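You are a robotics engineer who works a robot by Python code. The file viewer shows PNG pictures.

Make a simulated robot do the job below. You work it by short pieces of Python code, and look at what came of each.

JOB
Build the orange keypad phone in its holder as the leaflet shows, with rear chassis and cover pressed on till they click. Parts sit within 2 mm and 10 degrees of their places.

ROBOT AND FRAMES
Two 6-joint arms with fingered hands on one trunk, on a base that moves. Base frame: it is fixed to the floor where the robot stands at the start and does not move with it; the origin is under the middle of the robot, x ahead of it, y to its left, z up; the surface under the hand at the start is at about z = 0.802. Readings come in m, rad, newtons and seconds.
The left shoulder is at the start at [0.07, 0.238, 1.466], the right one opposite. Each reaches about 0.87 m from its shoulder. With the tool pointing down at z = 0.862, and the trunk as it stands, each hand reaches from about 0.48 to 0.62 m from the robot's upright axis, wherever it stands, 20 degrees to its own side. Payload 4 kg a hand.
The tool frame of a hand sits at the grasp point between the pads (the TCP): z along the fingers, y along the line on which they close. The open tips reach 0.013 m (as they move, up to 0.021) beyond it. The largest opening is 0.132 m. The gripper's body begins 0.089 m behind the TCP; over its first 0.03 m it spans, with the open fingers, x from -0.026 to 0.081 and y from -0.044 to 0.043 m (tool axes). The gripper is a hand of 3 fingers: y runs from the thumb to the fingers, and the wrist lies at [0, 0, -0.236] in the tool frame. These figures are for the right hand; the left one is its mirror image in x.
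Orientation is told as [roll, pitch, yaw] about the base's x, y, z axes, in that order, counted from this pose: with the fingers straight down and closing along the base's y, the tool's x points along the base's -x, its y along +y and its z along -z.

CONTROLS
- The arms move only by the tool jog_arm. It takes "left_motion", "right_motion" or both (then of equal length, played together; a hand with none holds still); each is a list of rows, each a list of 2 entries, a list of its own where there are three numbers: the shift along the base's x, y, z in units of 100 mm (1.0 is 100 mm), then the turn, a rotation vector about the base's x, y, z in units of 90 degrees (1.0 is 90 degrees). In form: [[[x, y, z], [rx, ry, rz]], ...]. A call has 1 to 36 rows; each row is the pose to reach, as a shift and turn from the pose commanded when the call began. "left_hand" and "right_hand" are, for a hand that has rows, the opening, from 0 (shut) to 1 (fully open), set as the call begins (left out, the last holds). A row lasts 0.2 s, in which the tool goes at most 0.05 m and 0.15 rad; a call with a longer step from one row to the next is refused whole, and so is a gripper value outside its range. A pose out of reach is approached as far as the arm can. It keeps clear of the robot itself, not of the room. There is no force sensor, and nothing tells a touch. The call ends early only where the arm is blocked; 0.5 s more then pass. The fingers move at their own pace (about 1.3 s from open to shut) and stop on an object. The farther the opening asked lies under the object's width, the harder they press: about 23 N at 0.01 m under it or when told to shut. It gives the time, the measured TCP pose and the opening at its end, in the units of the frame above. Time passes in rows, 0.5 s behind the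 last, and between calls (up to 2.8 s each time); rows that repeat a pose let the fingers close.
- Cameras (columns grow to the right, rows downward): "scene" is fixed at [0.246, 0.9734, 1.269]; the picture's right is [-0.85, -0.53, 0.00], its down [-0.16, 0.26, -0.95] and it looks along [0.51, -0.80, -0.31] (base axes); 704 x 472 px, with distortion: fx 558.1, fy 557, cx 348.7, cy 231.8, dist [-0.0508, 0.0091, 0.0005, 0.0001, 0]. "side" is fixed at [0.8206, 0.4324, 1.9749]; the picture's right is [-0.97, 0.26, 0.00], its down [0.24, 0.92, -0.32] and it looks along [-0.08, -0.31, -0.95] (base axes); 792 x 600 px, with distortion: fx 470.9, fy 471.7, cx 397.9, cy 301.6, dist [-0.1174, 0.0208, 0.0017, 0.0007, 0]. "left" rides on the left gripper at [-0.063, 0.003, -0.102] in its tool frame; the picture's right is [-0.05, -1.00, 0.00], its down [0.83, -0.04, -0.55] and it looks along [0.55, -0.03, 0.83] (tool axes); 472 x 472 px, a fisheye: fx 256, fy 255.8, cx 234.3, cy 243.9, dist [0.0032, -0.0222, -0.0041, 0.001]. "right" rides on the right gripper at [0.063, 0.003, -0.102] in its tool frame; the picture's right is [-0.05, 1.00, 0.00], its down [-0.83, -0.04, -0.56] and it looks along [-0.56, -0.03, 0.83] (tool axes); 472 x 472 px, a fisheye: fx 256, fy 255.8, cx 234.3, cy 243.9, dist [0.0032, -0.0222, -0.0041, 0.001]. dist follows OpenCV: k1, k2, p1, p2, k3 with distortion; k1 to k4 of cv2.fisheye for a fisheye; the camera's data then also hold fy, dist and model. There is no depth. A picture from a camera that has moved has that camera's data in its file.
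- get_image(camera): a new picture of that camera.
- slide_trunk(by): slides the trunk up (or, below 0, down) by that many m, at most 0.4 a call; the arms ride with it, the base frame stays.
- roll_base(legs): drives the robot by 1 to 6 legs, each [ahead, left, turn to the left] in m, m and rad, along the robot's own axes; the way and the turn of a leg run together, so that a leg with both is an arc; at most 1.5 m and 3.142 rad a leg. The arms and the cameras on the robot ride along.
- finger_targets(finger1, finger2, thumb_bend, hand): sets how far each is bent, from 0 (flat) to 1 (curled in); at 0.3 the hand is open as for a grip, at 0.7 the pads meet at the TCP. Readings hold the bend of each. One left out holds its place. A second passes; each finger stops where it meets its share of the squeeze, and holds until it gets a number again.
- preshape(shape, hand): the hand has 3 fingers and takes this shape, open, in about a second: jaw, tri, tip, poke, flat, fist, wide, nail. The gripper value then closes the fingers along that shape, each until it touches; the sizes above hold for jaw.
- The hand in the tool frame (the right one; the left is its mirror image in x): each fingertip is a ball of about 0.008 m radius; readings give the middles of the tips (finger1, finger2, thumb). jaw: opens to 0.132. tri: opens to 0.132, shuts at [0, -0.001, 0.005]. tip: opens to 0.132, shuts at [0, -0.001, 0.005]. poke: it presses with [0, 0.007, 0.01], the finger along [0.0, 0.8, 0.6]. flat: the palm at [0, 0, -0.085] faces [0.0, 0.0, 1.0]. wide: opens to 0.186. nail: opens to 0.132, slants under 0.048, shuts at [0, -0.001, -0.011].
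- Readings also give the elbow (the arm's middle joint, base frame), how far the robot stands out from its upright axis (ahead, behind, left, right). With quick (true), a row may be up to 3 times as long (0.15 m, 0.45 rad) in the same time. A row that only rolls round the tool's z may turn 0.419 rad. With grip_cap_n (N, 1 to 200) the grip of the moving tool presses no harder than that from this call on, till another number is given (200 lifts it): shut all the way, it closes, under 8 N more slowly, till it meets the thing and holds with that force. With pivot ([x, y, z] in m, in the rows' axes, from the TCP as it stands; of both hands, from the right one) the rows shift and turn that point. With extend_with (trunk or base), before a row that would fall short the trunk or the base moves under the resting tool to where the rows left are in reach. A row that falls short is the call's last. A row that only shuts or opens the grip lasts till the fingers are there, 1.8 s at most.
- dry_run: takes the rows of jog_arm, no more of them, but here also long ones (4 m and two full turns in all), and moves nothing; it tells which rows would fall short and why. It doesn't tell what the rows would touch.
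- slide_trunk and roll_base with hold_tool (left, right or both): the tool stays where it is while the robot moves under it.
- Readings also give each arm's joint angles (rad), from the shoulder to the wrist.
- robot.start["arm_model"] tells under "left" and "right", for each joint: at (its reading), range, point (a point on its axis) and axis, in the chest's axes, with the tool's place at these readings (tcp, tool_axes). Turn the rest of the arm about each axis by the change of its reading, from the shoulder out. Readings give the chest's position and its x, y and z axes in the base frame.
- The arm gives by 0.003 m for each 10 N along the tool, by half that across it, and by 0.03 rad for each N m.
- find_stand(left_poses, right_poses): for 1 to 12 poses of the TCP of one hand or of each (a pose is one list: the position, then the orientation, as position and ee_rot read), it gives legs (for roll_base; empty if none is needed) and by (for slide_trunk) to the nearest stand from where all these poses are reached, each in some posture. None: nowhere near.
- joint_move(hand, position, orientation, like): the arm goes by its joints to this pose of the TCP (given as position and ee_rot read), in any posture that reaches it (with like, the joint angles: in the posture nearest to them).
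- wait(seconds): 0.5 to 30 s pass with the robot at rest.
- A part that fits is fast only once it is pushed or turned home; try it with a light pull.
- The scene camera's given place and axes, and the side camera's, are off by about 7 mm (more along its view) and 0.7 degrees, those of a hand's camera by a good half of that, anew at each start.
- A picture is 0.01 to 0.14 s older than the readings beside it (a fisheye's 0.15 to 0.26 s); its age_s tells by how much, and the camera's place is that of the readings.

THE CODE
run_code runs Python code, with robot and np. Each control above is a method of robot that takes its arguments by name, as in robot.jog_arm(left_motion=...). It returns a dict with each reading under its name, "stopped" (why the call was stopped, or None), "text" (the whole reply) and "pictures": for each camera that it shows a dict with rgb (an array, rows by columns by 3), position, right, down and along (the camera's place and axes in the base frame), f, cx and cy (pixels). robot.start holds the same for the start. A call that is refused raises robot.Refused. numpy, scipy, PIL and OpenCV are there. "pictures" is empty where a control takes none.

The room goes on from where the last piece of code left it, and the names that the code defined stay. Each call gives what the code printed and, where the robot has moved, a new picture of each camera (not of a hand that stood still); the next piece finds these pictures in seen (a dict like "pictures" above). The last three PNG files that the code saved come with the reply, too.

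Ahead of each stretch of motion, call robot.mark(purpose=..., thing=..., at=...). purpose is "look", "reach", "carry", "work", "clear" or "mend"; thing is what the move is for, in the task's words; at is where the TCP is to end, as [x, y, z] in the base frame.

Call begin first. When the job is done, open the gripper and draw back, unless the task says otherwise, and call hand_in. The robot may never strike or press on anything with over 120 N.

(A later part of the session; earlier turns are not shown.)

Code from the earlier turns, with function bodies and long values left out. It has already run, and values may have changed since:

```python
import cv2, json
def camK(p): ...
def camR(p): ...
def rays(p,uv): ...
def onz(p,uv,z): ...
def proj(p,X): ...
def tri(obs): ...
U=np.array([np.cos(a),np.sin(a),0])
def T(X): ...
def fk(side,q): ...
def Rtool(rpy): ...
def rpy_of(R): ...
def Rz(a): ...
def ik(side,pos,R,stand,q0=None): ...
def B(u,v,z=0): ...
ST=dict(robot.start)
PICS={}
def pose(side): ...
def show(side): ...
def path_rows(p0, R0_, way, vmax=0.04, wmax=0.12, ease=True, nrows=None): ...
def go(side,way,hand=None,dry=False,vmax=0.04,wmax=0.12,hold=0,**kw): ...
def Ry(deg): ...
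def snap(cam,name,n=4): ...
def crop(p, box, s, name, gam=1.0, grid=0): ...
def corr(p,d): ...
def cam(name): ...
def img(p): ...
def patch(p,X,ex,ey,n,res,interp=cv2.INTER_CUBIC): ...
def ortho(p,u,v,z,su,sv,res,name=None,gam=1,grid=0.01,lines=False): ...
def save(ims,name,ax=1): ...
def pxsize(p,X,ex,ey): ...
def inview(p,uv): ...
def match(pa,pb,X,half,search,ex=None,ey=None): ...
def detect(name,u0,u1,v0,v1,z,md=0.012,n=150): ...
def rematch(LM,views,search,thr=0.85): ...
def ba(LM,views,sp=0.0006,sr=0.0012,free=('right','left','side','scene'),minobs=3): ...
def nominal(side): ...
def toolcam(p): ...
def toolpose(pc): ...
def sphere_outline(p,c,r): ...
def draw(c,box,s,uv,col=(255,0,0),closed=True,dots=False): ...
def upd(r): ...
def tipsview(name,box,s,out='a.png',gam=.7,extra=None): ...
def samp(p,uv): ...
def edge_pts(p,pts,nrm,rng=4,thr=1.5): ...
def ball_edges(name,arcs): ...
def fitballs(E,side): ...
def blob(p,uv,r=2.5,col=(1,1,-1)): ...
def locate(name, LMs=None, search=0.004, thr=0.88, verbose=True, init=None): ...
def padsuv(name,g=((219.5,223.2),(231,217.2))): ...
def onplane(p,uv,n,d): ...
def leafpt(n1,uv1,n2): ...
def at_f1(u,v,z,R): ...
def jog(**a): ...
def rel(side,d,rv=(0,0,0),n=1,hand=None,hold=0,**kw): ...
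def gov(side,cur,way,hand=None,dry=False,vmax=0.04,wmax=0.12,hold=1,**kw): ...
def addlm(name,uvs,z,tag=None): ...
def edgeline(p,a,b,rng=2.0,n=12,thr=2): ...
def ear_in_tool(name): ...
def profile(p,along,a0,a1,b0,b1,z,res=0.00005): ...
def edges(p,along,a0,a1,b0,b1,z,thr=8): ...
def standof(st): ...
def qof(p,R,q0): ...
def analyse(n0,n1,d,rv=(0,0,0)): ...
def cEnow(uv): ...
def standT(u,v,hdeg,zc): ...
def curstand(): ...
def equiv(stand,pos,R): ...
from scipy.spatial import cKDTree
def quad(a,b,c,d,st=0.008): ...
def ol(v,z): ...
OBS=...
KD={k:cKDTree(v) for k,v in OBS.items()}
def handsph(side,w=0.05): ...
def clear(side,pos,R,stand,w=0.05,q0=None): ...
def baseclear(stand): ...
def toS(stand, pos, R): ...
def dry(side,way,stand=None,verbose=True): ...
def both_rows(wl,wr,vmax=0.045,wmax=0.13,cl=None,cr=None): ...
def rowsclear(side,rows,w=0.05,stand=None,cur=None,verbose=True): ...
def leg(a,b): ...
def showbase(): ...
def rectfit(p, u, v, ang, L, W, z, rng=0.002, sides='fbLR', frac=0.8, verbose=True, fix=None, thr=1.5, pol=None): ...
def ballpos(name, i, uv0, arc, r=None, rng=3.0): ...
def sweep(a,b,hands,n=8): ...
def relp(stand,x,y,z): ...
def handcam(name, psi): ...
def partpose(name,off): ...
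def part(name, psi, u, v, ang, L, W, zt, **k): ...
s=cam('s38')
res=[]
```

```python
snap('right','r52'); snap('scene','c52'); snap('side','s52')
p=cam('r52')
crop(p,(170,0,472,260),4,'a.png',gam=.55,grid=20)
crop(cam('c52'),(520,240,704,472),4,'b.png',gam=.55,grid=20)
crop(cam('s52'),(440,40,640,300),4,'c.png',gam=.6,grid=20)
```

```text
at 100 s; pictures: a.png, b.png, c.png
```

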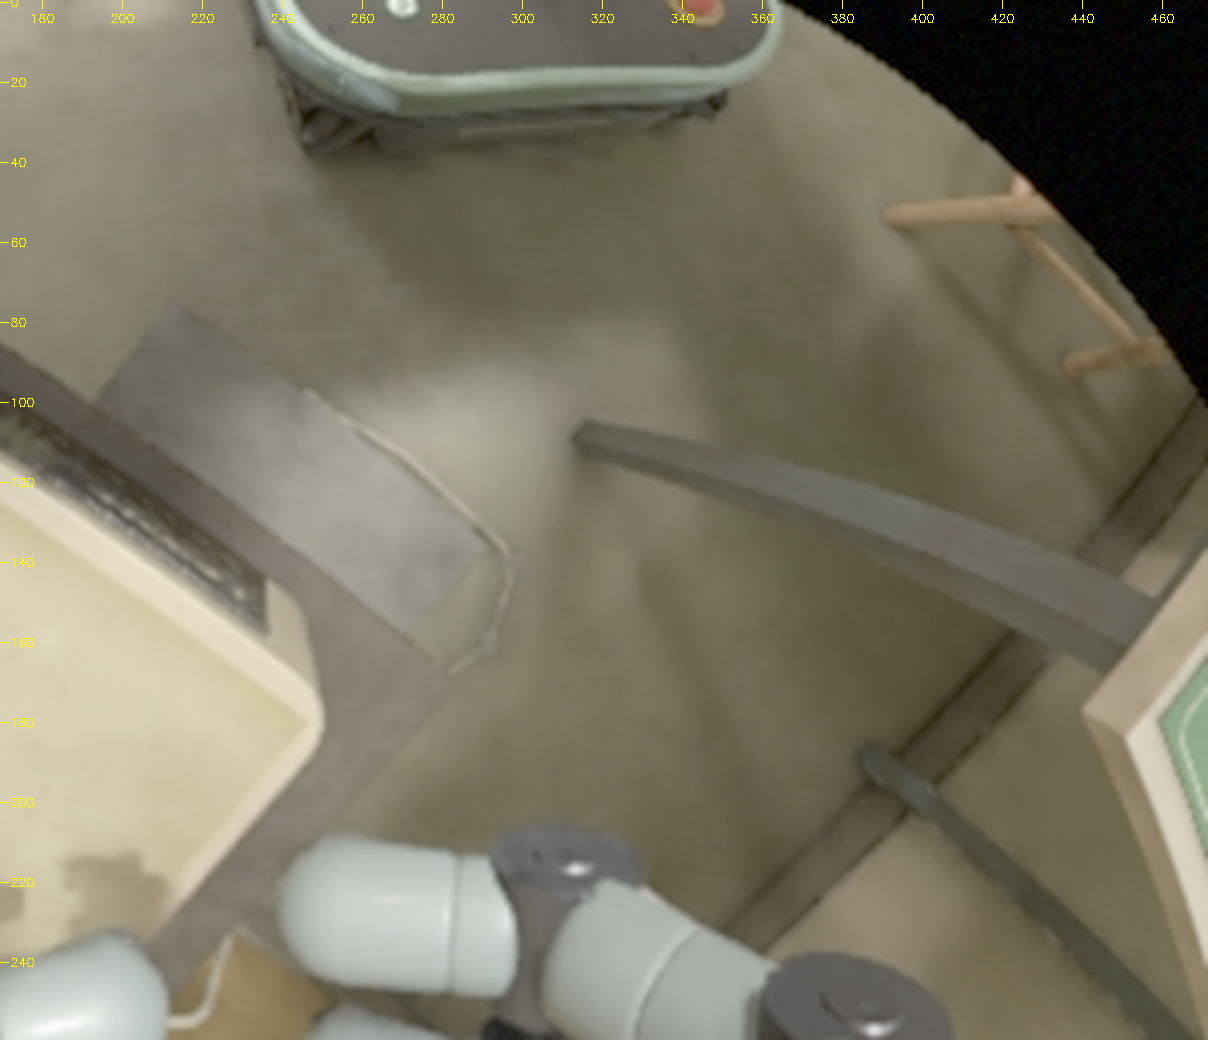

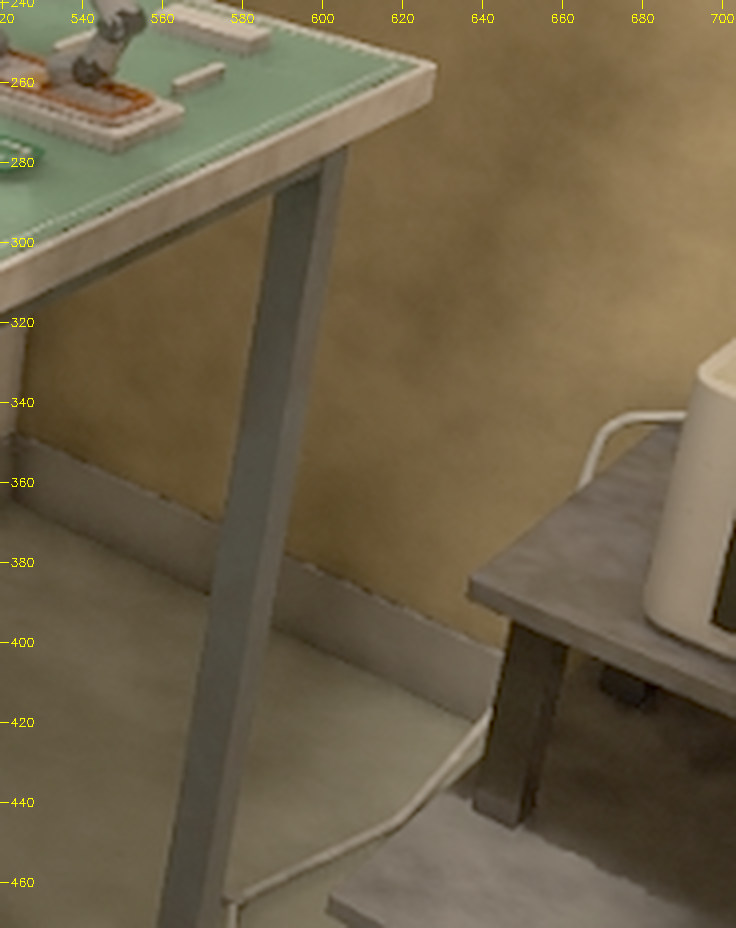

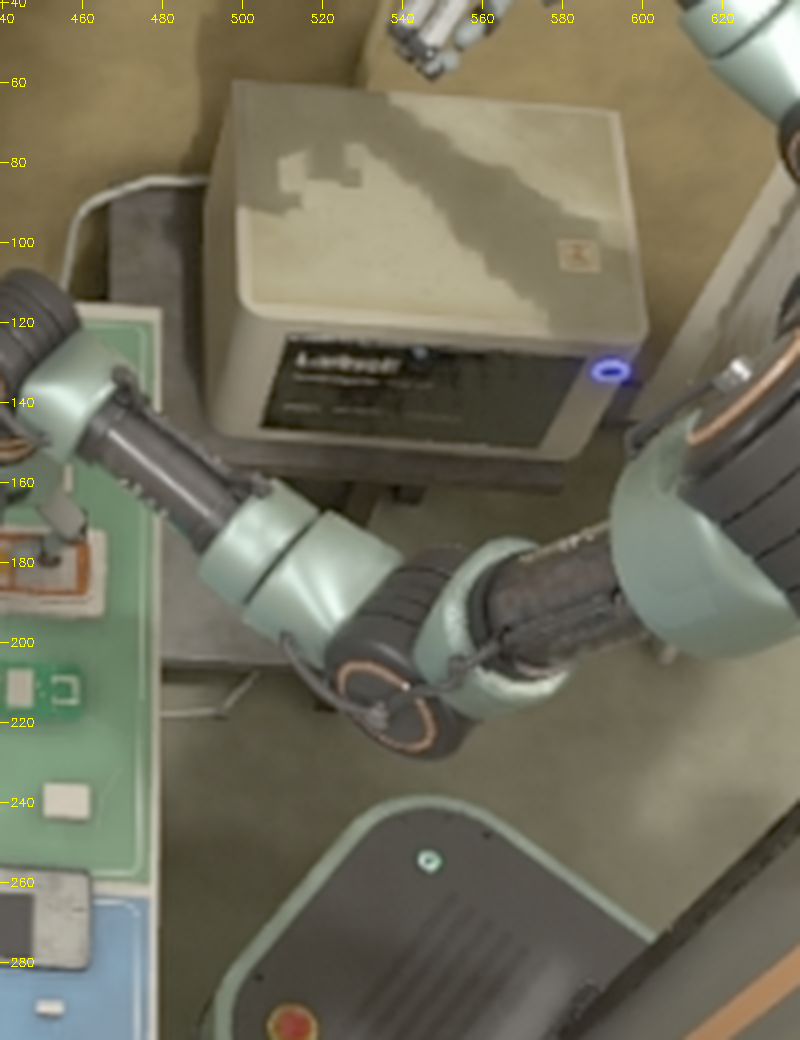

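```python
p=cam('r52'); c=cam('c52'); s=cam('s52')
for nm,uv,z in [('leg a',(312,109),0),('leg b',(316,104.5),0),('leg c',(316,113),0),('stool foot1',(391,53.5),0),('stool foot2',(436,90),0),('rear leg',(386,189),0)]:
    print(nm,T(onz(p,np.array(uv,float),z)).round(3))
X,e=tri([(p,np.array([296,138.])),(c,np.array([602,464.]))]); print('step corner',T(X).round(3),e)
X,e=tri([(p,np.array([213,76.])),(cam('s38'),np.array([531,207.]))]); print('step corner2',T(X).round(3),e)
X,e=tri([(p,np.array([284,168.])),(c,np.array([637,384.]))]); print('stand corner',T(X).round(3),e)
# leg edges from the scene camera: intersect with the plane u=const
for uv in [(588,290),(599,290),(606,280),(561,460),(572,460),(576,460)]:
    print(uv,[T(onplane(c,np.array(uv,float),B(u,0,0),U)).round(3).tolist() for u in(.49,.52)])
st=curstand()
for uv in [(270,27),(300,25),(340,22),(235,0),(365,5)]:
    X=onz(p,np.array(uv,float),.21); print('base',(Rz(st[2]).T@(X-[st[0],st[1],0])).round(3))
for uv in [(246,37),(350,27)]:
    X=onz(p,np.array(uv,float),.05); print('wheel',(Rz(st[2]).T@(X-[st[0],st[1],0])).round(3))
print(ST['stands out'])
```

```text
leg a [ 0.483 -0.3    0.   ]
leg b [ 0.483 -0.274  0.   ]
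leg c [ 0.507 -0.3    0.   ]
stool foot1 [0.56  0.181 0.   ]
stool foot2 [0.847 0.29  0.   ]
rear leg [ 1.012 -0.292  0.   ]
step corner [ 0.473 -0.439  0.118] [array([-1.9, -1.3]), array([-2.6, -1.9])]
step corner2 [ 0.122 -0.447  0.113] [array([0.2, 0.3]), array([0.3, 0.1])]
stand corner [ 0.442 -0.526  0.366] [array([0.8, 0.5]), array([0.8, 0.5])]
(588, 290) [[[1.932, -3.276, -0.617], [-0.658, 2.206, 1.803], [-0.0, 0.813, 1.188]], [[1.82, -3.04, -0.513], [-0.62, 2.125, 1.767], [0.0, 0.813, 1.188]]]
(599, 290) [[[1.932, -3.482, -0.674], [-0.658, 2.264, 1.819], [-0.0, 0.805, 1.186]], [[1.82, -3.234, -0.567], [-0.62, 2.18, 1.782], [0.0, 0.805, 1.186]]]
(606, 280) [[[1.932, -3.586, -0.608], [-0.658, 2.294, 1.8], [-0.0, 0.801, 1.188]], [[1.82, -3.333, -0.504], [-0.62, 2.208, 1.765], [-0.0, 0.801, 1.188]]]
(561, 460) [[[1.932, -3.287, -2.373], [-0.658, 2.209, 2.303], [-0.0, 0.813, 1.115]], [[1.82, -3.051, -2.172], [-0.62, 2.128, 2.234], [-0.0, 0.813, 1.115]]]
(572, 460) [[[1.932, -3.519, -2.5], [-0.658, 2.275, 2.339], [-0.0, 0.803, 1.11]], [[1.82, -3.269, -2.291], [-0.62, 2.19, 2.268], [0.0, 0.803, 1.11]]]
(576, 460) [[[1.932, -3.607, -2.548], [-0.658, 2.3, 2.353], [-0.0, 0.8, 1.108]], [[1.82, -3.353, -2.337], [-0.62, 2.213, 2.281], [-0.0, 0.8, 1.108]]]
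base [ 0.229 -0.142  0.21 ]
base [ 0.233 -0.048  0.21 ]
base [0.225 0.092 0.21 ]
base [ 0.107 -0.217  0.21 ]
base [0.143 0.216 0.21 ]
wheel [ 0.215 -0.204  0.05 ]
wheel [0.207 0.208 0.05 ]
[0.576, 0.261, 0.295, 0.393]
at 100 s; pictures: none, as the robot has not moved
```

```python
BO=[('leg',u,v,0) for u in(.483,.513) for v in(-.302,-.272)]+[('stool',u,v,.016) for u,v in[(.56,.181),(.847,.29),(.738,.577),(.451,.468),(.578,.222),(.49,.45),(.535,.335)]]+[('step',u,-.43,0) for u in np.arange(.12,.48,.04)]+[('lleg',.5,.93,.03)]
BOX=np.array([B(u,v)[:2] for _,u,v,_ in BO]); BOR=np.array([o[3] for o in BO])
def baseclear(stand):
    x,y,h,_=stand; p=(BOX-[x,y])@Rz(h)[:2,:2]; d=np.abs(p)-np.array([.235,.222])+.04
    e=np.linalg.norm(np.maximum(d,0),axis=1)+np.minimum(d.max(1),0)-.04-BOR; i=e.argmin(); return BO[i][0],round(float(e[i]),3)
def fadist(side,pos,R,st,q0):
    q,e,P=ik(side,pos,R,st,q0); t=np.linspace(0,1,60); fa=T(P[5]+(P[3]-P[5])*t[:,None]); d=KD['orange'].query(fa)[0]; i=d.argmin()
    return q,e,round(float(d[i]),3),round(float(t[i]*np.linalg.norm(P[3]-P[5])),3),T(P[3]).round(2)
res=[]
for h in range(40,125,10):
  for u in np.arange(.24,.56,.02):
    for v in np.arange(-.16,.1,.02):
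      st=standT(u,v,h,1.49); bc=baseclear(st)
      if bc[1]<0.02: continue
      sh=T(relp(st,.068,-.238,0))
      if np.hypot(1.001-sh[0],-.137-sh[1])>.50: continue
      q,e,d,at,el=fadist('right',B(1.001,-.137,.797),Ry(-11),st,np.array([-.2,.8,0,.8,1.2,-.8,-1.2]))
      if e<1e-3 and q[3]>.35: res.append((d,at,h,round(u,2),round(v,2),bc,q.round(2).tolist(),el.tolist()))
print(len(res))
for r in sorted(res,reverse=True)[:30]: print(*r)
```

```text
11
0.045 0.091 60 0.32 -0.06 ('leg', 0.025) [0.19, 0.67, 0.0, 0.36, 0.94, -0.87, -1.21] [0.77, -0.15, 1.25]
0.044 0.097 60 0.34 -0.02 ('leg', 0.028) [-0.05, 0.72, 0.0, 0.6, 1.04, -0.87, -1.12] [0.77, -0.17, 1.25]
0.042 0.097 50 0.34 -0.0 ('stool', 0.029) [0.22, 0.62, 0.0, 0.46, 0.8, -0.91, -1.22] [0.76, -0.15, 1.24]
0.041 0.097 50 0.34 -0.02 ('stool', 0.044) [0.24, 0.59, 0.0, 0.48, 0.75, -0.92, -1.18] [0.76, -0.16, 1.24]
0.04 0.097 50 0.34 -0.04 ('leg', 0.037) [0.27, 0.57, 0.0, 0.48, 0.7, -0.93, -1.14] [0.76, -0.17, 1.24]
0.04 0.097 50 0.34 -0.06 ('leg', 0.024) [0.3, 0.54, 0.0, 0.47, 0.66, -0.94, -1.12] [0.76, -0.18, 1.24]
0.04 0.097 40 0.36 -0.04 ('leg', 0.035) [0.43, 0.41, 0.0, 0.44, 0.46, -0.96, -1.14] [0.76, -0.18, 1.24]
0.039 0.097 40 0.36 -0.02 ('stool', 0.031) [0.4, 0.44, 0.0, 0.46, 0.5, -0.96, -1.17] [0.76, -0.17, 1.24]
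0.037 0.097 50 0.36 -0.02 ('stool', 0.032) [0.1, 0.6, 0.0, 0.69, 0.75, -0.97, -1.06] [0.76, -0.19, 1.23]
0.037 0.097 50 0.36 -0.04 ('leg', 0.021) [0.13, 0.57, 0.0, 0.7, 0.71, -0.98, -1.03] [0.76, -0.2, 1.23]
0.033 0.102 40 0.38 -0.04 ('leg', 0.022) [0.28, 0.42, 0.0, 0.67, 0.47, -1.03, -1.06] [0.75, -0.21, 1.22]
at 100 s; pictures: none, as the robot has not moved
```

```python
def armpts(st,side):
    x,y,h=st['robot x, y, heading']; p,R,P=fk(side,np.array(st[side+'_joint angles'])); Ax=np.array(st['chest axes']).T; o=np.array(st['chest position'])
    P=P@Ax.T+o; tcp=Ax@p+o; return P+(np.array(st[side+'_position'])-tcp)
def armview(name,side,out=None,res=.0004):
    c=cam(name); P=armpts(PICS[name]['st'],side); w=P[5]; ax=(P[3]-w)/np.linalg.norm(P[3]-w); d=w+ax*.1-c['position']; d/=np.linalg.norm(d)
    n=np.cross(d,ax); n/=np.linalg.norm(n); n*=-np.sign(n[2])
    o,_=patch(c,w+ax*.12,ax,n,(int(.42/res),int(.16/res)),res,cv2.INTER_LANCZOS4); o=np.ascontiguousarray((255*(np.clip(o,0,255)/255)**.7).astype(np.uint8)); H,W=o.shape[:2]
    for k in range(-8,33,2):
        X=int(W/2+(k*.01-.12)/res); cv2.line(o,(X,H//2-3),(X,H//2+3),(255,255,0),1); cv2.putText(o,str(k),(X-6,12),0,.4,(255,255,0),1)
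    for r in(-.05,-.04,-.03,.03,.04,.05):
        Y=int(H/2+r/res)
        for X in range(0,W,12): cv2.line(o,(X,Y),(X+2,Y),(0,255,255),1)
    print(name,side,'n',n.round(2),'view.ax',round(d@ax,2)); return o
save([armview('c36','left'),armview('c36','right'),armview('s36','left')],'a.png',0)
```

```text
c36 left n [ 0.33  0.14 -0.93] view.ax -0.49
c36 right n [-0.31  0.09 -0.95] view.ax -0.26
s36 left n [ 0.19  0.91 -0.38] view.ax 0.5
at 100 s; pictures: a.png
```

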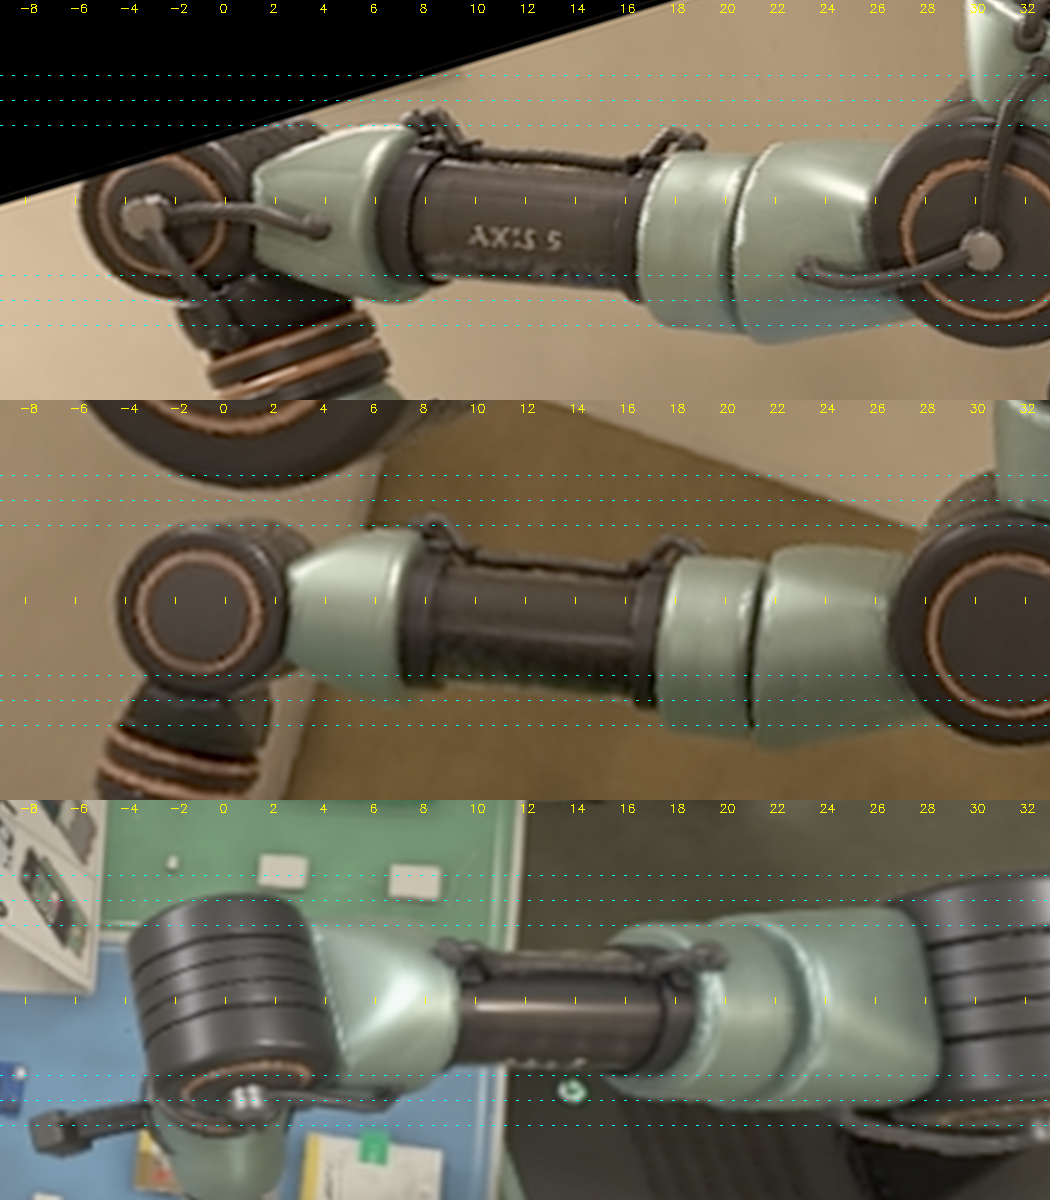

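```python
p=cam('r52')
for uv in [(440,137),(420,159),(370,209),(350,230)]: print('floor/skirt',T(onz(p,np.array(uv,float),0)).round(3))
res=[]
for h in range(-100,-25,5):
  for u in np.arange(.26,.46,.01):
    for v in np.arange(-.16,.06,.01):
      st=standT(u,v,h,1.49); bc=baseclear(st)
      if bc[1]<0.018: continue
      sh=T(relp(st,.068,.238,0))
      if np.hypot(1.001-sh[0],-.137-sh[1])>.47: continue
      q,e,d,at,el=fadist('left',B(1.004,-.1375,.797),Ry(169),st,np.array([-.2,.8,0,.8,1.2,-.8,-1.2]))
      if e<1e-3 and q[3]>.3: res.append((d,at,h,round(u,2),round(v,2),bc,q.round(2).tolist(),el.tolist()))
print(len(res))
for r in sorted(res,reverse=True)[:20]: print(*r)
res=[]
for h in range(40,95,5):
  for u in np.arange(.26,.42,.01):
    for v in np.arange(-.10,.04,.01):
      st=standT(u,v,h,1.49); bc=baseclear(st)
      if bc[1]<0.018: continue
      sh=T(relp(st,.068,-.238,0))
      if np.hypot(1.001-sh[0],-.137-sh[1])>.47: continue
      q,e,d,at,el=fadist('right',B(1.004,-.1375,.797),Ry(-11),st,np.array([-.2,.8,0,.8,1.2,-.8,-1.2]))
      if e<1e-3 and q[3]>.3: res.append((d,at,h,round(u,2),round(v,2),bc,q.round(2).tolist(),el.tolist()))
print(len(res))
for r in sorted(res,reverse=True)[:12]: print(*r)
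```

```text
floor/skirt [1.046 0.144 0.   ]
floor/skirt [ 1.04  -0.041  0.   ]
floor/skirt [ 1.029 -0.42   0.   ]
floor/skirt [ 1.037 -0.567  0.   ]
78
0.053 0.102 -75 0.35 -0.04 ('stool', 0.022) [-0.03, 0.68, 0.0, 0.69, 0.93, -0.91, -1.12] [0.8, -0.01, 1.24]
0.053 0.097 -70 0.34 0.0 ('stool', 0.031) [0.38, 0.57, 0.0, 0.31, 0.7, -0.88, -1.26] [0.79, -0.04, 1.25]
0.053 0.097 -80 0.33 0.01 ('stool', 0.018) [0.2, 0.69, 0.0, 0.31, 0.97, -0.85, -1.3] [0.79, -0.06, 1.25]
0.053 0.097 -80 0.33 -0.04 ('leg', 0.02) [-0.04, 0.74, 0.0, 0.52, 1.1, -0.85, -1.25] [0.79, -0.05, 1.25]
0.052 0.102 -55 0.38 -0.01 ('stool', 0.019) [0.51, 0.33, 0.0, 0.38, 0.35, -0.95, -1.18] [0.8, -0.01, 1.24]
0.052 0.102 -75 0.35 -0.03 ('stool', 0.019) [0.0, 0.67, 0.0, 0.67, 0.9, -0.92, -1.12] [0.8, -0.01, 1.24]
0.052 0.102 -75 0.34 0.01 ('stool', 0.019) [0.24, 0.63, 0.0, 0.42, 0.82, -0.9, -1.21] [0.79, -0.03, 1.25]
0.052 0.097 -65 0.34 -0.03 ('leg', 0.045) [0.41, 0.53, 0.0, 0.32, 0.63, -0.9, -1.29] [0.79, -0.05, 1.25]
0.052 0.097 -70 0.33 -0.03 ('leg', 0.045) [0.34, 0.6, 0.0, 0.3, 0.77, -0.88, -1.32] [0.79, -0.06, 1.25]
0.052 0.097 -75 0.33 -0.01 ('stool', 0.034) [0.25, 0.65, 0.0, 0.34, 0.87, -0.87, -1.29] [0.79, -0.05, 1.25]
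0.052 0.097 -80 0.33 0.0 ('stool', 0.02) [0.13, 0.7, 0.0, 0.39, 1.0, -0.86, -1.27] [0.79, -0.05, 1.25]
0.052 0.097 -80 0.33 -0.01 ('stool', 0.022) [0.08, 0.71, 0.0, 0.43, 1.02, -0.86, -1.26] [0.79, -0.05, 1.25]
0.052 0.097 -80 0.33 -0.02 ('stool', 0.023) [0.04, 0.72, 0.0, 0.47, 1.05, -0.86, -1.25] [0.79, -0.05, 1.25]
0.052 0.097 -80 0.33 -0.03 ('stool', 0.025) [-0.0, 0.73, 0.0, 0.5, 1.08, -0.86, -1.25] [0.79, -0.05, 1.25]
0.052 0.097 -85 0.32 -0.03 ('stool', 0.019) [0.0, 0.76, 0.0, 0.31, 1.26, -0.81, -1.41] [0.79, -0.09, 1.26]
0.051 0.102 -55 0.37 -0.03 ('leg', 0.028) [0.5, 0.36, 0.0, 0.38, 0.39, -0.94, -1.22] [0.79, -0.02, 1.24]
0.051 0.102 -60 0.36 -0.02 ('stool', 0.036) [0.44, 0.43, 0.0, 0.4, 0.49, -0.94, -1.21] [0.79, -0.02, 1.24]
0.051 0.102 -60 0.35 -0.04 ('leg', 0.032) [0.44, 0.46, 0.0, 0.36, 0.53, -0.92, -1.26] [0.79, -0.04, 1.24]
0.051 0.102 -65 0.35 -0.01 ('stool', 0.033) [0.4, 0.5, 0.0, 0.38, 0.59, -0.92, -1.22] [0.79, -0.03, 1.24]
0.051 0.102 -70 0.35 0.01 ('stool', 0.018) [0.31, 0.55, 0.0, 0.44, 0.67, -0.93, -1.18] [0.79, -0.02, 1.24]
91
0.05 0.097 65 0.33 -0.01 ('stool', 0.019) [-0.07, 0.76, 0.0, 0.42, 1.24, -0.81, -1.29] [0.78, -0.13, 1.26]
0.049 0.097 65 0.33 -0.02 ('leg', 0.023) [-0.07, 0.76, 0.0, 0.45, 1.21, -0.82, -1.25] [0.78, -0.14, 1.26]
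0.049 0.097 65 0.33 -0.03 ('leg', 0.019) [-0.07, 0.75, 0.0, 0.48, 1.18, -0.83, -1.21] [0.78, -0.15, 1.26]
0.049 0.097 65 0.32 -0.05 ('leg', 0.02) [0.08, 0.73, 0.0, 0.33, 1.13, -0.83, -1.27] [0.78, -0.13, 1.26]
0.049 0.097 60 0.33 -0.0 ('stool', 0.021) [0.07, 0.73, 0.0, 0.37, 1.1, -0.84, -1.31] [0.78, -0.13, 1.25]
0.048 0.097 60 0.33 -0.01 ('stool', 0.029) [0.06, 0.72, 0.0, 0.41, 1.07, -0.85, -1.27] [0.78, -0.14, 1.25]
0.048 0.097 55 0.33 -0.01 ('stool', 0.037) [0.23, 0.67, 0.0, 0.33, 0.91, -0.86, -1.3] [0.78, -0.13, 1.25]
0.047 0.097 60 0.35 -0.01 ('stool', 0.019) [-0.11, 0.73, 0.0, 0.66, 1.07, -0.86, -1.11] [0.78, -0.17, 1.25]
0.047 0.097 60 0.34 -0.01 ('stool', 0.024) [-0.04, 0.73, 0.0, 0.55, 1.07, -0.86, -1.18] [0.77, -0.16, 1.25]
0.047 0.097 60 0.33 -0.02 ('leg', 0.037) [0.07, 0.71, 0.0, 0.43, 1.04, -0.86, -1.24] [0.77, -0.14, 1.25]
0.047 0.097 60 0.33 -0.03 ('leg', 0.032) [0.07, 0.71, 0.0, 0.45, 1.02, -0.86, -1.2] [0.77, -0.15, 1.25]
0.047 0.097 55 0.33 -0.02 ('stool', 0.046) [0.23, 0.66, 0.0, 0.35, 0.89, -0.87, -1.26] [0.77, -0.14, 1.25]
at 100 s; pictures: none, as the robot has not moved
```

```python
a=ortho(cam('l38'),1.03,.30,.8,.12,.30,.0003,None,gam=.8,grid=.01)
b=ortho(cam('s52'),1.03,-.16,.8,.12,.30,.0003,None,gam=.8,grid=.01)
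save([a,b],'a.png',0)
print(edges(cam('l38'),'u',1.02,1.10,.28,.38,.8,thr=2)); print(edges(cam('l39'),'u',1.02,1.10,.33,.38,.8,thr=2))
print(edges(cam('s52'),'u',1.02,1.10,.28,.38,.8,thr=1.5)); print(edges(cam('s52'),'u',1.02,1.10,-.25,-.05,.8,thr=1.5))
save([crop(cam('s52'),(305,70,345,110),12,None,grid=5),crop(cam('c52'),(440,115,480,155),12,None,grid=5)],'b.png')
save([crop(cam('s52'),(290,210,330,250),12,None,grid=5),crop(cam('c52'),(330,130,370,170),12,None,grid=5)],'c.png')
```

```text
[(np.float64(1043.25), 21), (np.float64(1046.35), -23), (np.float64(1053.85), 13), (np.float64(1058.65), -24), (np.float64(1062.8), 7), (np.float64(1068.1), 7)]
[(np.float64(1043.25), 25), (np.float64(1046.15), -27), (np.float64(1053.85), 12), (np.float64(1057.75), -32), (np.float64(1061.65), 5), (np.float64(1068.2), 5)]
[(np.float64(1038.75), -2), (np.float64(1042.55), 13), (np.float64(1046.4), -17), (np.float64(1053.95), 11), (np.float64(1058.65), -12), (np.float64(1069.4), 6)]
[(np.float64(1026.8), -3), (np.float64(1040.85), 4), (np.float64(1046.35), -7), (np.float64(1053.2), 6), (np.float64(1058.35), -3), (np.float64(1068.85), 6)]
at 100 s; pictures: a.png, b.png, c.png
```

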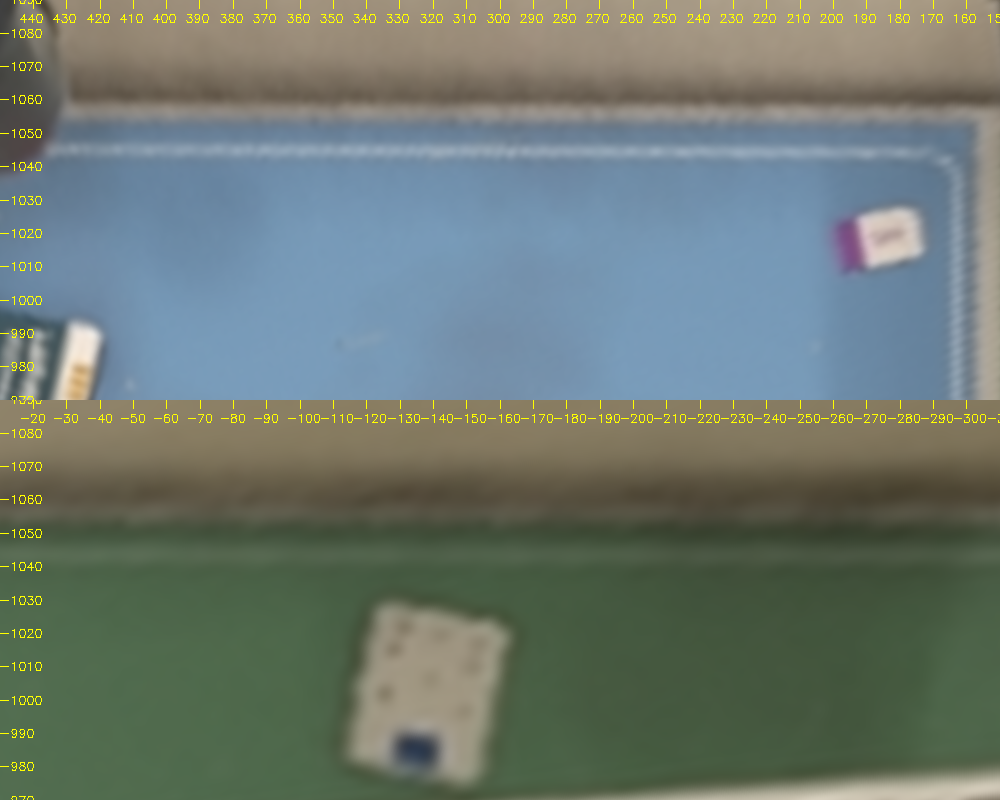

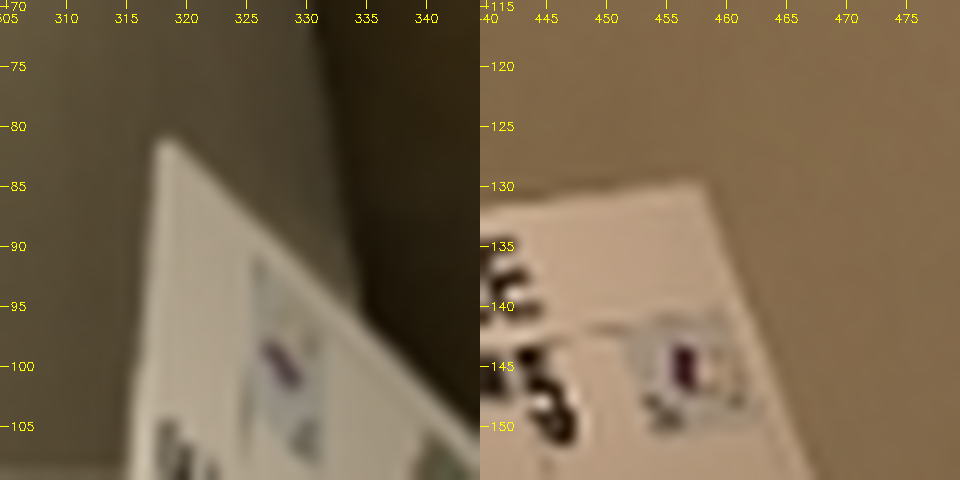

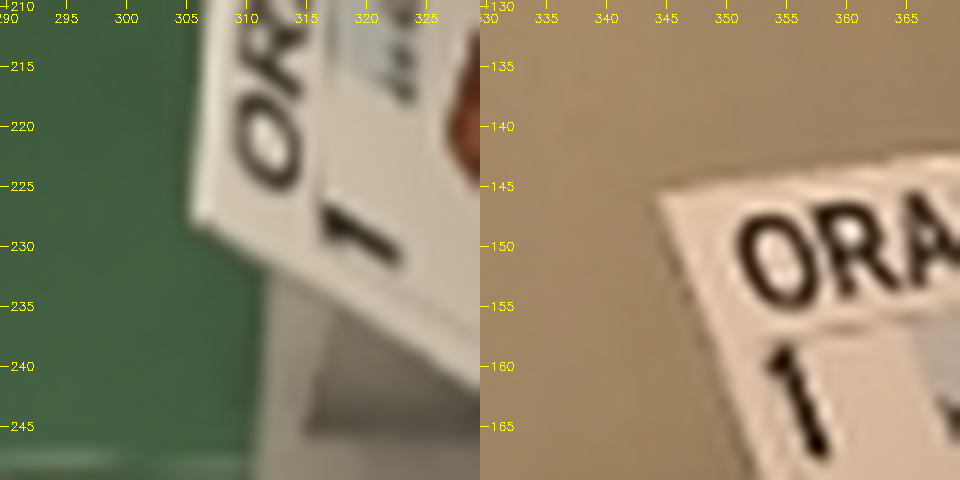

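```python
s=cam('s52'); c=cam('c52')
def hit(p,uv,axis,val):
    d=T(rays(p,np.array(uv,float))[0]); o=T(p['position']); return o+d*(val-o[axis])/d[axis]
e=edgeline(s,(321,10),(333,85),3,20); ec=edgeline(c,(553.5,20),(545,200),4,20)
for v in(-.90,-.93,-.96): print(v,np.mean([hit(s,q,1,v)[0] for q in e]).round(4),np.std([hit(s,q,1,v)[0] for q in e]).round(4),np.median([hit(c,q,1,v)[0] for q in ec]).round(4))
for a,b in [((317.8,80.8),(458,129.8)),((305.3,228),(344.2,145.8))]:
    X,e_=tri([(s,np.array(a)),(c,np.array(b))]); print(T(X).round(4),e_)
```

```text
-0.9 1.0568 0.0006 1.0515
-0.93 1.0647 0.0007 1.0695
-0.96 1.0727 0.0007 1.0875
[ 0.9094 -0.2093  1.065 ] [array([ 0.2, -0.3]), array([-0.3,  0.1])]
[0.8797 0.2131 1.0655] [array([ 0.2, -0.3]), array([-0.3,  0.1])]
at 100 s; pictures: none, as the robot has not moved
```

```python
OBS['orange']=quad(ol(-.219,.8),ol(.205,.8),(0.8807,.2131,1.0655),(0.9104,-.2093,1.065),0.003); KD['orange']=cKDTree(OBS['orange'])
OBS['wall']=quad((1.061,-.9,.8),(1.061,1.2,.8),(1.061,1.2,1.6),(1.061,-.9,1.6),0.006); KD['wall']=cKDTree(OBS['wall'])
OBS['orange_back']=np.vstack([quad((0.74,-.22,.804),(0.925,-.21,.804),(0.90,.21,.804),(0.72,.2,.804)),quad((.74,0,.8),(.91,0,.8),(.86,0,1.0),(.855,0,1.0))]); KD['orange_back']=cKDTree(OBS['orange_back'])
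FR=np.array([(0.02,.035),(.045,.036),(.07,.038),(.095,.031),(.12,.031),(.15,.033),(.18,.045),(.22,.052),(.26,.05),(.31,.058)])
def clear(side,pos,R,stand,w=0.05,q0=None,all=False):
    q,e,P=ik(side,pos,R,stand,q0); S=handsph(side,w); X=S[:,:3]@R.T+pos; r=S[:,3]
    ax=(P[3]-P[5])/np.linalg.norm(P[3]-P[5]); fa=P[5]+ax*FR[:,:1]; ua=P[1]+(P[3]-P[1])*np.linspace(0,.9,8)[:,None]
    X=np.vstack([X,fa,ua]); r=np.r_[r,FR[:,1],[.055]*8]
    XT=T(X); best=(9,None,None); A={}
    for k,t in KD.items():
        d=t.query(XT)[0]-r; i=d.argmin(); A[k]=(round(float(d[i]),3),int(i))
        if d[i]<best[0]: best=(round(float(d[i]),3),k,int(i))
    if all: return {k:v for k,v in A.items() if v[0]<.06},q,e
    return best,q,e
KL=standT(.35,-.025,-65,1.492); print(baseclear(KL))
q=np.array([.3,.9,0,1.5,.9,-1.5,-.6])
for u,v,z in [(.93,-.13,1.10),(.96,-.135,1.10),(1.0,-.137,1.10),(1.001,-.137,1.05),(1.001,-.137,1.0),(1.001,-.137,.96),(1.001,-.137,.92),(1.001,-.137,.88),(1.001,-.137,.84),(1.001,-.137,.82),(1.001,-.137,.797)]:
    c_,q,e=clear('left',B(u,v,z),Ry(169),KL,.045,q,all=True); print((u,v,z),c_,q.round(2),round(e,4))
```

```text
('stool', 0.039)
(0.93, -0.13, 1.1) {'orange': (0.034, 0), 'shelf': (0.016, 32)} [-0.5   1.57  0.    1.94  1.38 -1.16 -0.22] 0.0155
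(0.96, -0.135, 1.1) {'orange': (0.046, 0), 'wall': (0.049, 12), 'shelf': (0.015, 32)} [-0.49  1.57  0.    1.84  1.43 -1.14 -0.33] 0.0091
(1.0, -0.137, 1.1) {'wall': (0.009, 12), 'shelf': (0.015, 32)} [-0.47  1.57  0.    1.72  1.5  -1.11 -0.46] 0.0006
(1.001, -0.137, 1.05) {'orange': (0.057, 3), 'wall': (0.008, 12)} [-0.23  1.16  0.    1.63  1.15 -1.37 -0.57] 0.0
(1.001, -0.137, 1.0) {'orange': (0.027, 13), 'wall': (0.008, 12)} [-0.15  0.97  0.    1.51  0.98 -1.39 -0.68] 0.0
(1.001, -0.137, 0.96) {'orange': (0.007, 13), 'wall': (0.008, 12)} [-0.1   0.85  0.    1.4   0.87 -1.36 -0.76] 0.0
(1.001, -0.137, 0.92) {'orange': (0.018, 14), 'wall': (0.008, 12)} [-0.04  0.75  0.    1.26  0.79 -1.31 -0.84] 0.0
(1.001, -0.137, 0.88) {'orange': (0.035, 14), 'wall': (0.008, 12)} [ 0.03  0.67  0.    1.1   0.72 -1.23 -0.93] 0.0
(1.001, -0.137, 0.84) {'orange': (0.03, 17), 'wall': (0.008, 12)} [ 0.12  0.59  0.    0.88  0.66 -1.13 -1.03] 0.0
(1.001, -0.137, 0.82) {'orange': (0.02, 17), 'orange_back': (0.052, 3), 'wall': (0.008, 12)} [ 0.19  0.56  0.    0.74  0.64 -1.06 -1.09] 0.0
(1.001, -0.137, 0.797) {'orange': (0.014, 18), 'orange_back': (0.044, 3), 'wall': (0.008, 12)} [ 0.31  0.52  0.    0.49  0.62 -0.95 -1.2 ] 0.0
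at 100 s; pictures: none, as the robot has not moved
```

```python
p0,R0_=pose('left')
robot.mark(purpose='clear',thing='display',at=(p0+[0,0,.046]).tolist())
rel('left',[0,0,.046],n=3,hold=1)
snap('left','l53'); locate('l53',init='l52',search=0.004)
for z in(.8143,): rectfit(cam('l53'),.5932,-.0931,0,.043,.036,z,frac=.9,rng=.0012)
ortho(cam('l53'),.572,-.095,.8148,.13,.07,.00012,'a.png',gam=.7,grid=.005)
cs=curstand(); cs2=cs[:3]+(1.492,); up=np.array([0,0,1.492-cs[3]])
sweep(cs2,KL,{'left':(pose('left')[0]+up,pose('left')[1],.04),'right':(pose('right')[0]+up,pose('right')[1],.012)},9); print(leg(cs2,KL))
```

```text
left pos [ 0.5308 -0.2785  0.8575] T [ 0.5922 -0.0926  0.8575] rpy [   0.1    0.1 -108.9] w 0.0344 q [0.291, -0.058, 0.0, 1.539, -0.058, -1.827, 0.651] base [0.0704, 0.0194, -0.976] chest 1.341 t 100.5
l53 n 117 med 0.21 adj [-0.0022 -0.003   0.0013 -0.0076 -0.0022 -0.0029] tool T [ 0.5934 -0.095   0.8558] rpy [  -0.06   -0.3  -108.75]
rect u 593.62 v -92.85 ang 0.51 L 43.25 W 35.62 {'f': 13, 'b': 22, 'L': 15, 'R': 23}
0.0 step 0.169 [('l', [0.592, -0.093, 1.009], 0.19, 'orange', 4), ('r', [0.255, -0.511, 1.066], 0.317, 'rwall', 12)]
0.12 step 0.166 [('l', [0.621, -0.125, 1.009], 0.167, 'orange', 4), ('r', [0.259, -0.522, 1.066], 0.306, 'rwall', 12)]
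0.25 stool 0.161 [('l', [0.647, -0.159, 1.009], 0.146, 'orange', 4), ('r', [0.261, -0.534, 1.066], 0.294, 'rwall', 12)]
0.38 stool 0.148 [('l', [0.671, -0.195, 1.009], 0.128, 'orange', 4), ('r', [0.264, -0.545, 1.066], 0.283, 'rwall', 12)]
0.5 stool 0.132 [('l', [0.693, -0.232, 1.009], 0.112, 'orange', 4), ('r', [0.265, -0.557, 1.066], 0.271, 'rwall', 12)]
0.62 stool 0.114 [('l', [0.713, -0.27, 1.009], 0.11, 'orange', 4), ('r', [0.266, -0.569, 1.066], 0.259, 'rwall', 12)]
0.75 stool 0.092 [('l', [0.73, -0.31, 1.009], 0.126, 'orange', 4), ('r', [0.266, -0.58, 1.066], 0.248, 'rwall', 12)]
0.88 stool 0.067 [('l', [0.745, -0.35, 1.009], 0.155, 'orange', 4), ('r', [0.265, -0.592, 1.066], 0.236, 'rwall', 12)]
1.0 stool 0.039 [('l', [0.758, -0.392, 1.009], 0.19, 'orange', 1), ('r', [0.264, -0.604, 1.066], 0.224, 'rwall', 12)]
[0.2357136780122048, 0.1855705706754884, -0.4865859131712482]
at 101 s; pictures: scene, left, side, a.png
```

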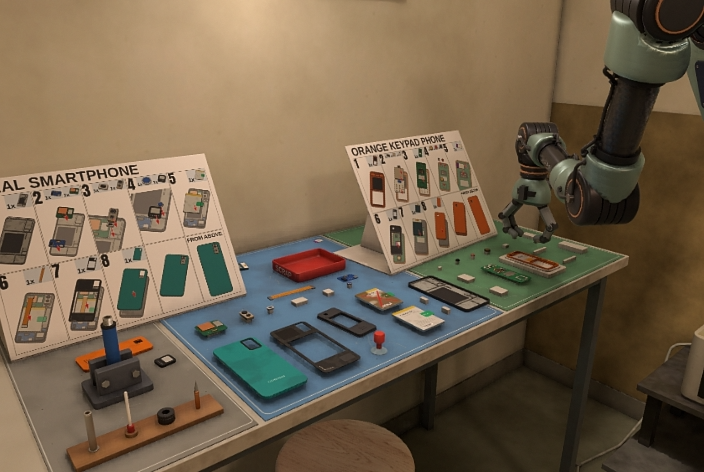

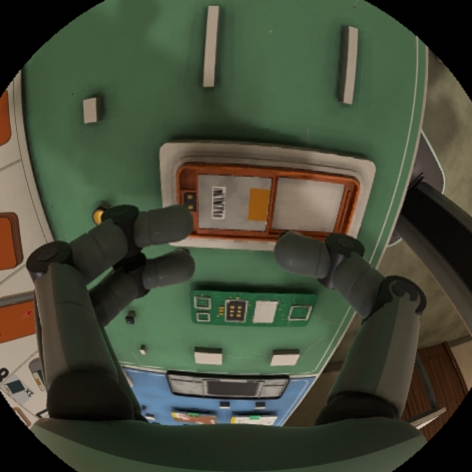

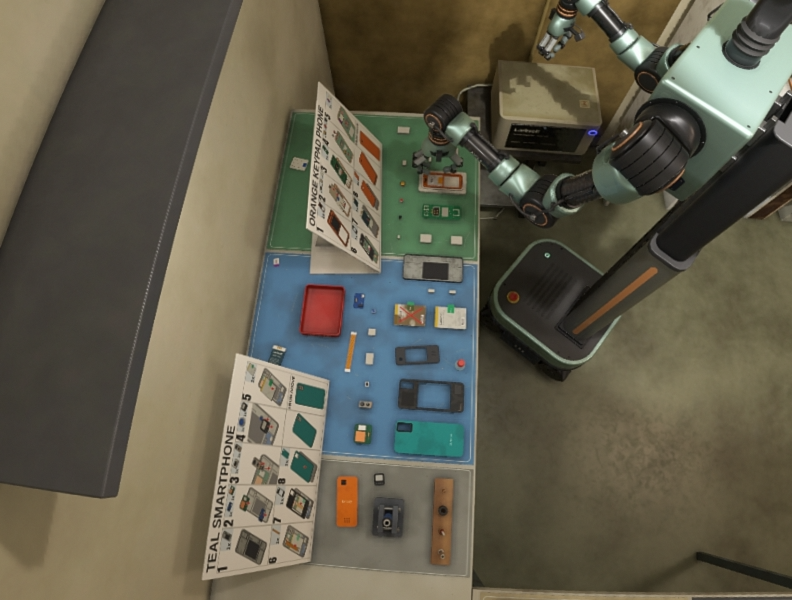

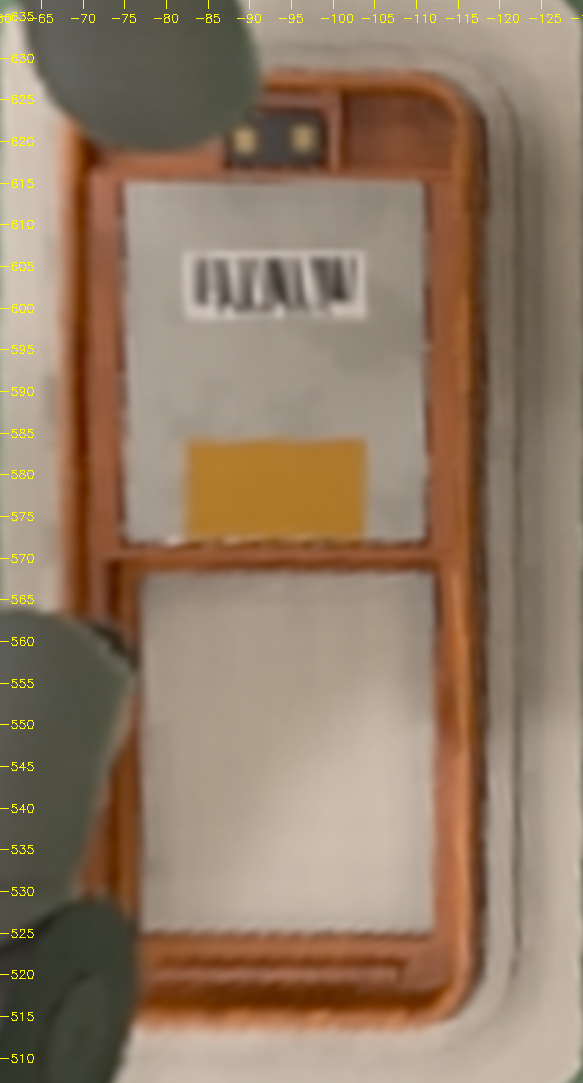

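```python
robot.mark(purpose='reach',thing='keypad',at=B(1.001,-.137,.80).tolist())
r=upd(robot.slide_trunk(by=0.150)); showbase(); print(ST['trunk travel left (down, up)'])
r=upd(robot.roll_base(legs=[leg(curstand(),KL)])); showbase(); show('left'); print(baseclear(curstand()))
snap('left','l54'); snap('side','s54'); snap('scene','c54'); locate('l54',search=0.008)
```

```text
stand T [0.0604 0.0411] heading rel -37.12 chest 1.4897 stopped None t 102.9
[-0.937, 0.003]
stand T [ 0.3498 -0.0237] heading rel -65.37 chest 1.4894 stopped None t 105.6
left pos [ 0.5898 -0.6161  1.0066] T [ 0.7569 -0.3932  1.0066] rpy [  -0.1    0.3 -136.5] w 0.0343 q [0.293, -0.059, 0.0, 1.538, -0.063, -1.834, 0.66] base [0.3235, -0.1352, -1.469] chest 1.4894 t 105.6
('stool', 0.038)
l54 n 10 med 0.3 adj [-0.0039 -0.0021 -0.0004 -0.0026 -0.0004  0.0017] tool T [ 0.7576 -0.3959  1.0069] rpy [  -0.04    0.37 -136.53]
at 106 s; pictures: scene, right, left, side
```

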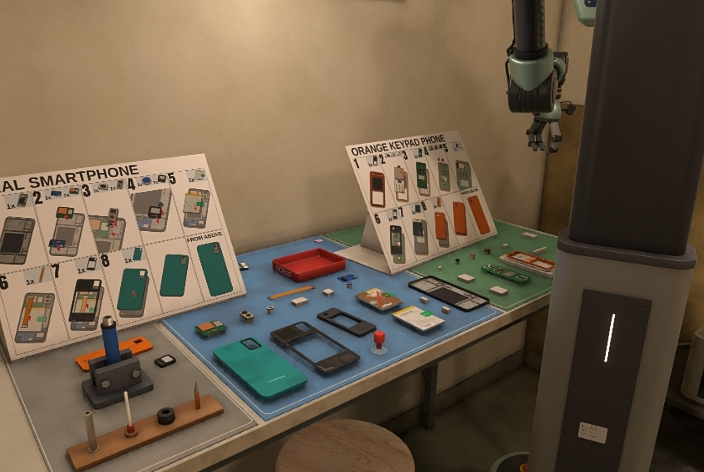

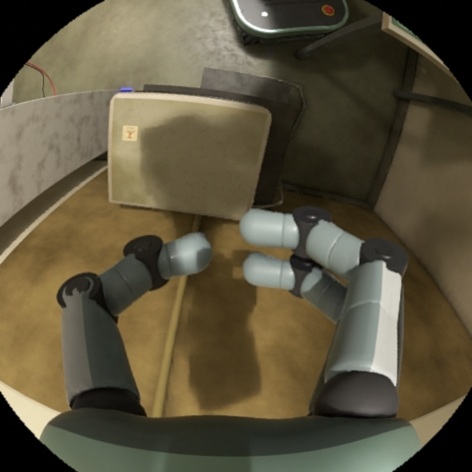

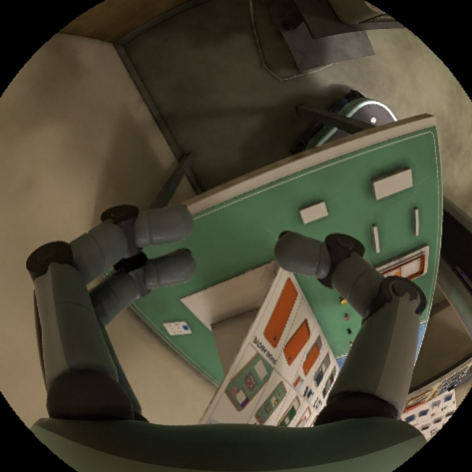

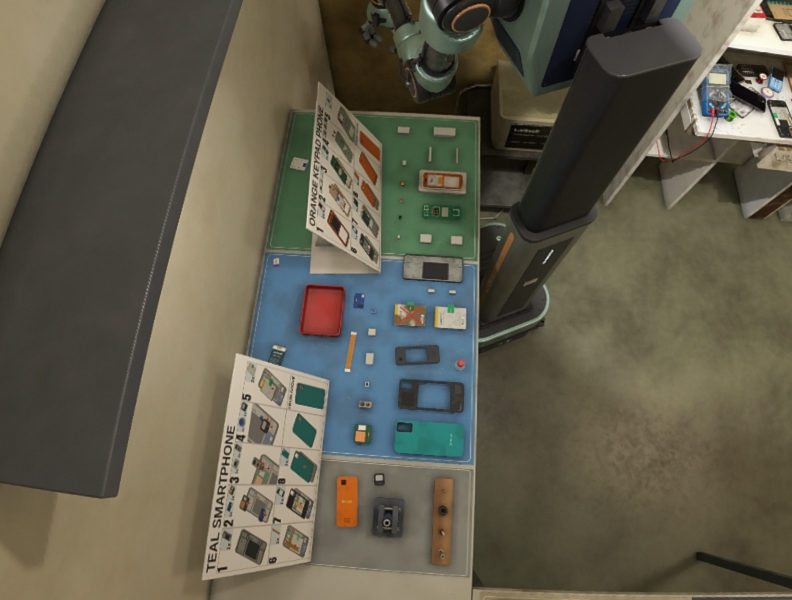

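```python
p=cam('l54'); crop(p,(150,240,320,430),6,'a.png',gam=.6,grid=10)
for uv in [(180,298),(278,262),(211,325),(260,305)]: print(uv,T(onz(p,np.array(uv,float),.803)).round(3))
rectfit(p,1.001,-.137,-11,.048,.040,.802,rng=.004)
q=cam('l36'); 
for uv in [(1027/2.5,130/2.5),(942/2.5,355/2.5),(1098/2.5,208/2.5),(1062/2.5,303/2.5)]: print('l36',T(onz(q,np.array(uv,float),.803)).round(3))
```

```text
(180, 298) [ 0.949 -0.204  0.803]
(278, 262) [ 0.77  -0.21   0.803]
(211, 325) [ 0.934 -0.117  0.803]
(260, 305) [ 0.829 -0.132  0.803]
Traceback (most recent call last):
  File "code114", line 4, in <module>
    rectfit(p,1.001,-.137,-11,.048,.040,.802,rng=.004)
    ~~~~~~~^^^^^^^^^^^^^^^^^^^^^^^^^^^^^^^^^^^^^^^^^^^
  File "code82", line 24, in rectfit
    s_=least_squares(f,x,loss='cauchy',x_scale=[1e-3,1e-3,.02,1e-3,1e-3]); x=s_.x
  File "code82", line 21, in f
    a=np.array([np.cos(y[2]),np.sin(y[2])]); b=np.array([-a[1],a[0]]); d=Q-y[:2]
                                                                         ~^~~~~~
ValueError: operands could not be broadcast together with shapes (0,) (2,)
at 106 s; pictures: a.png
```

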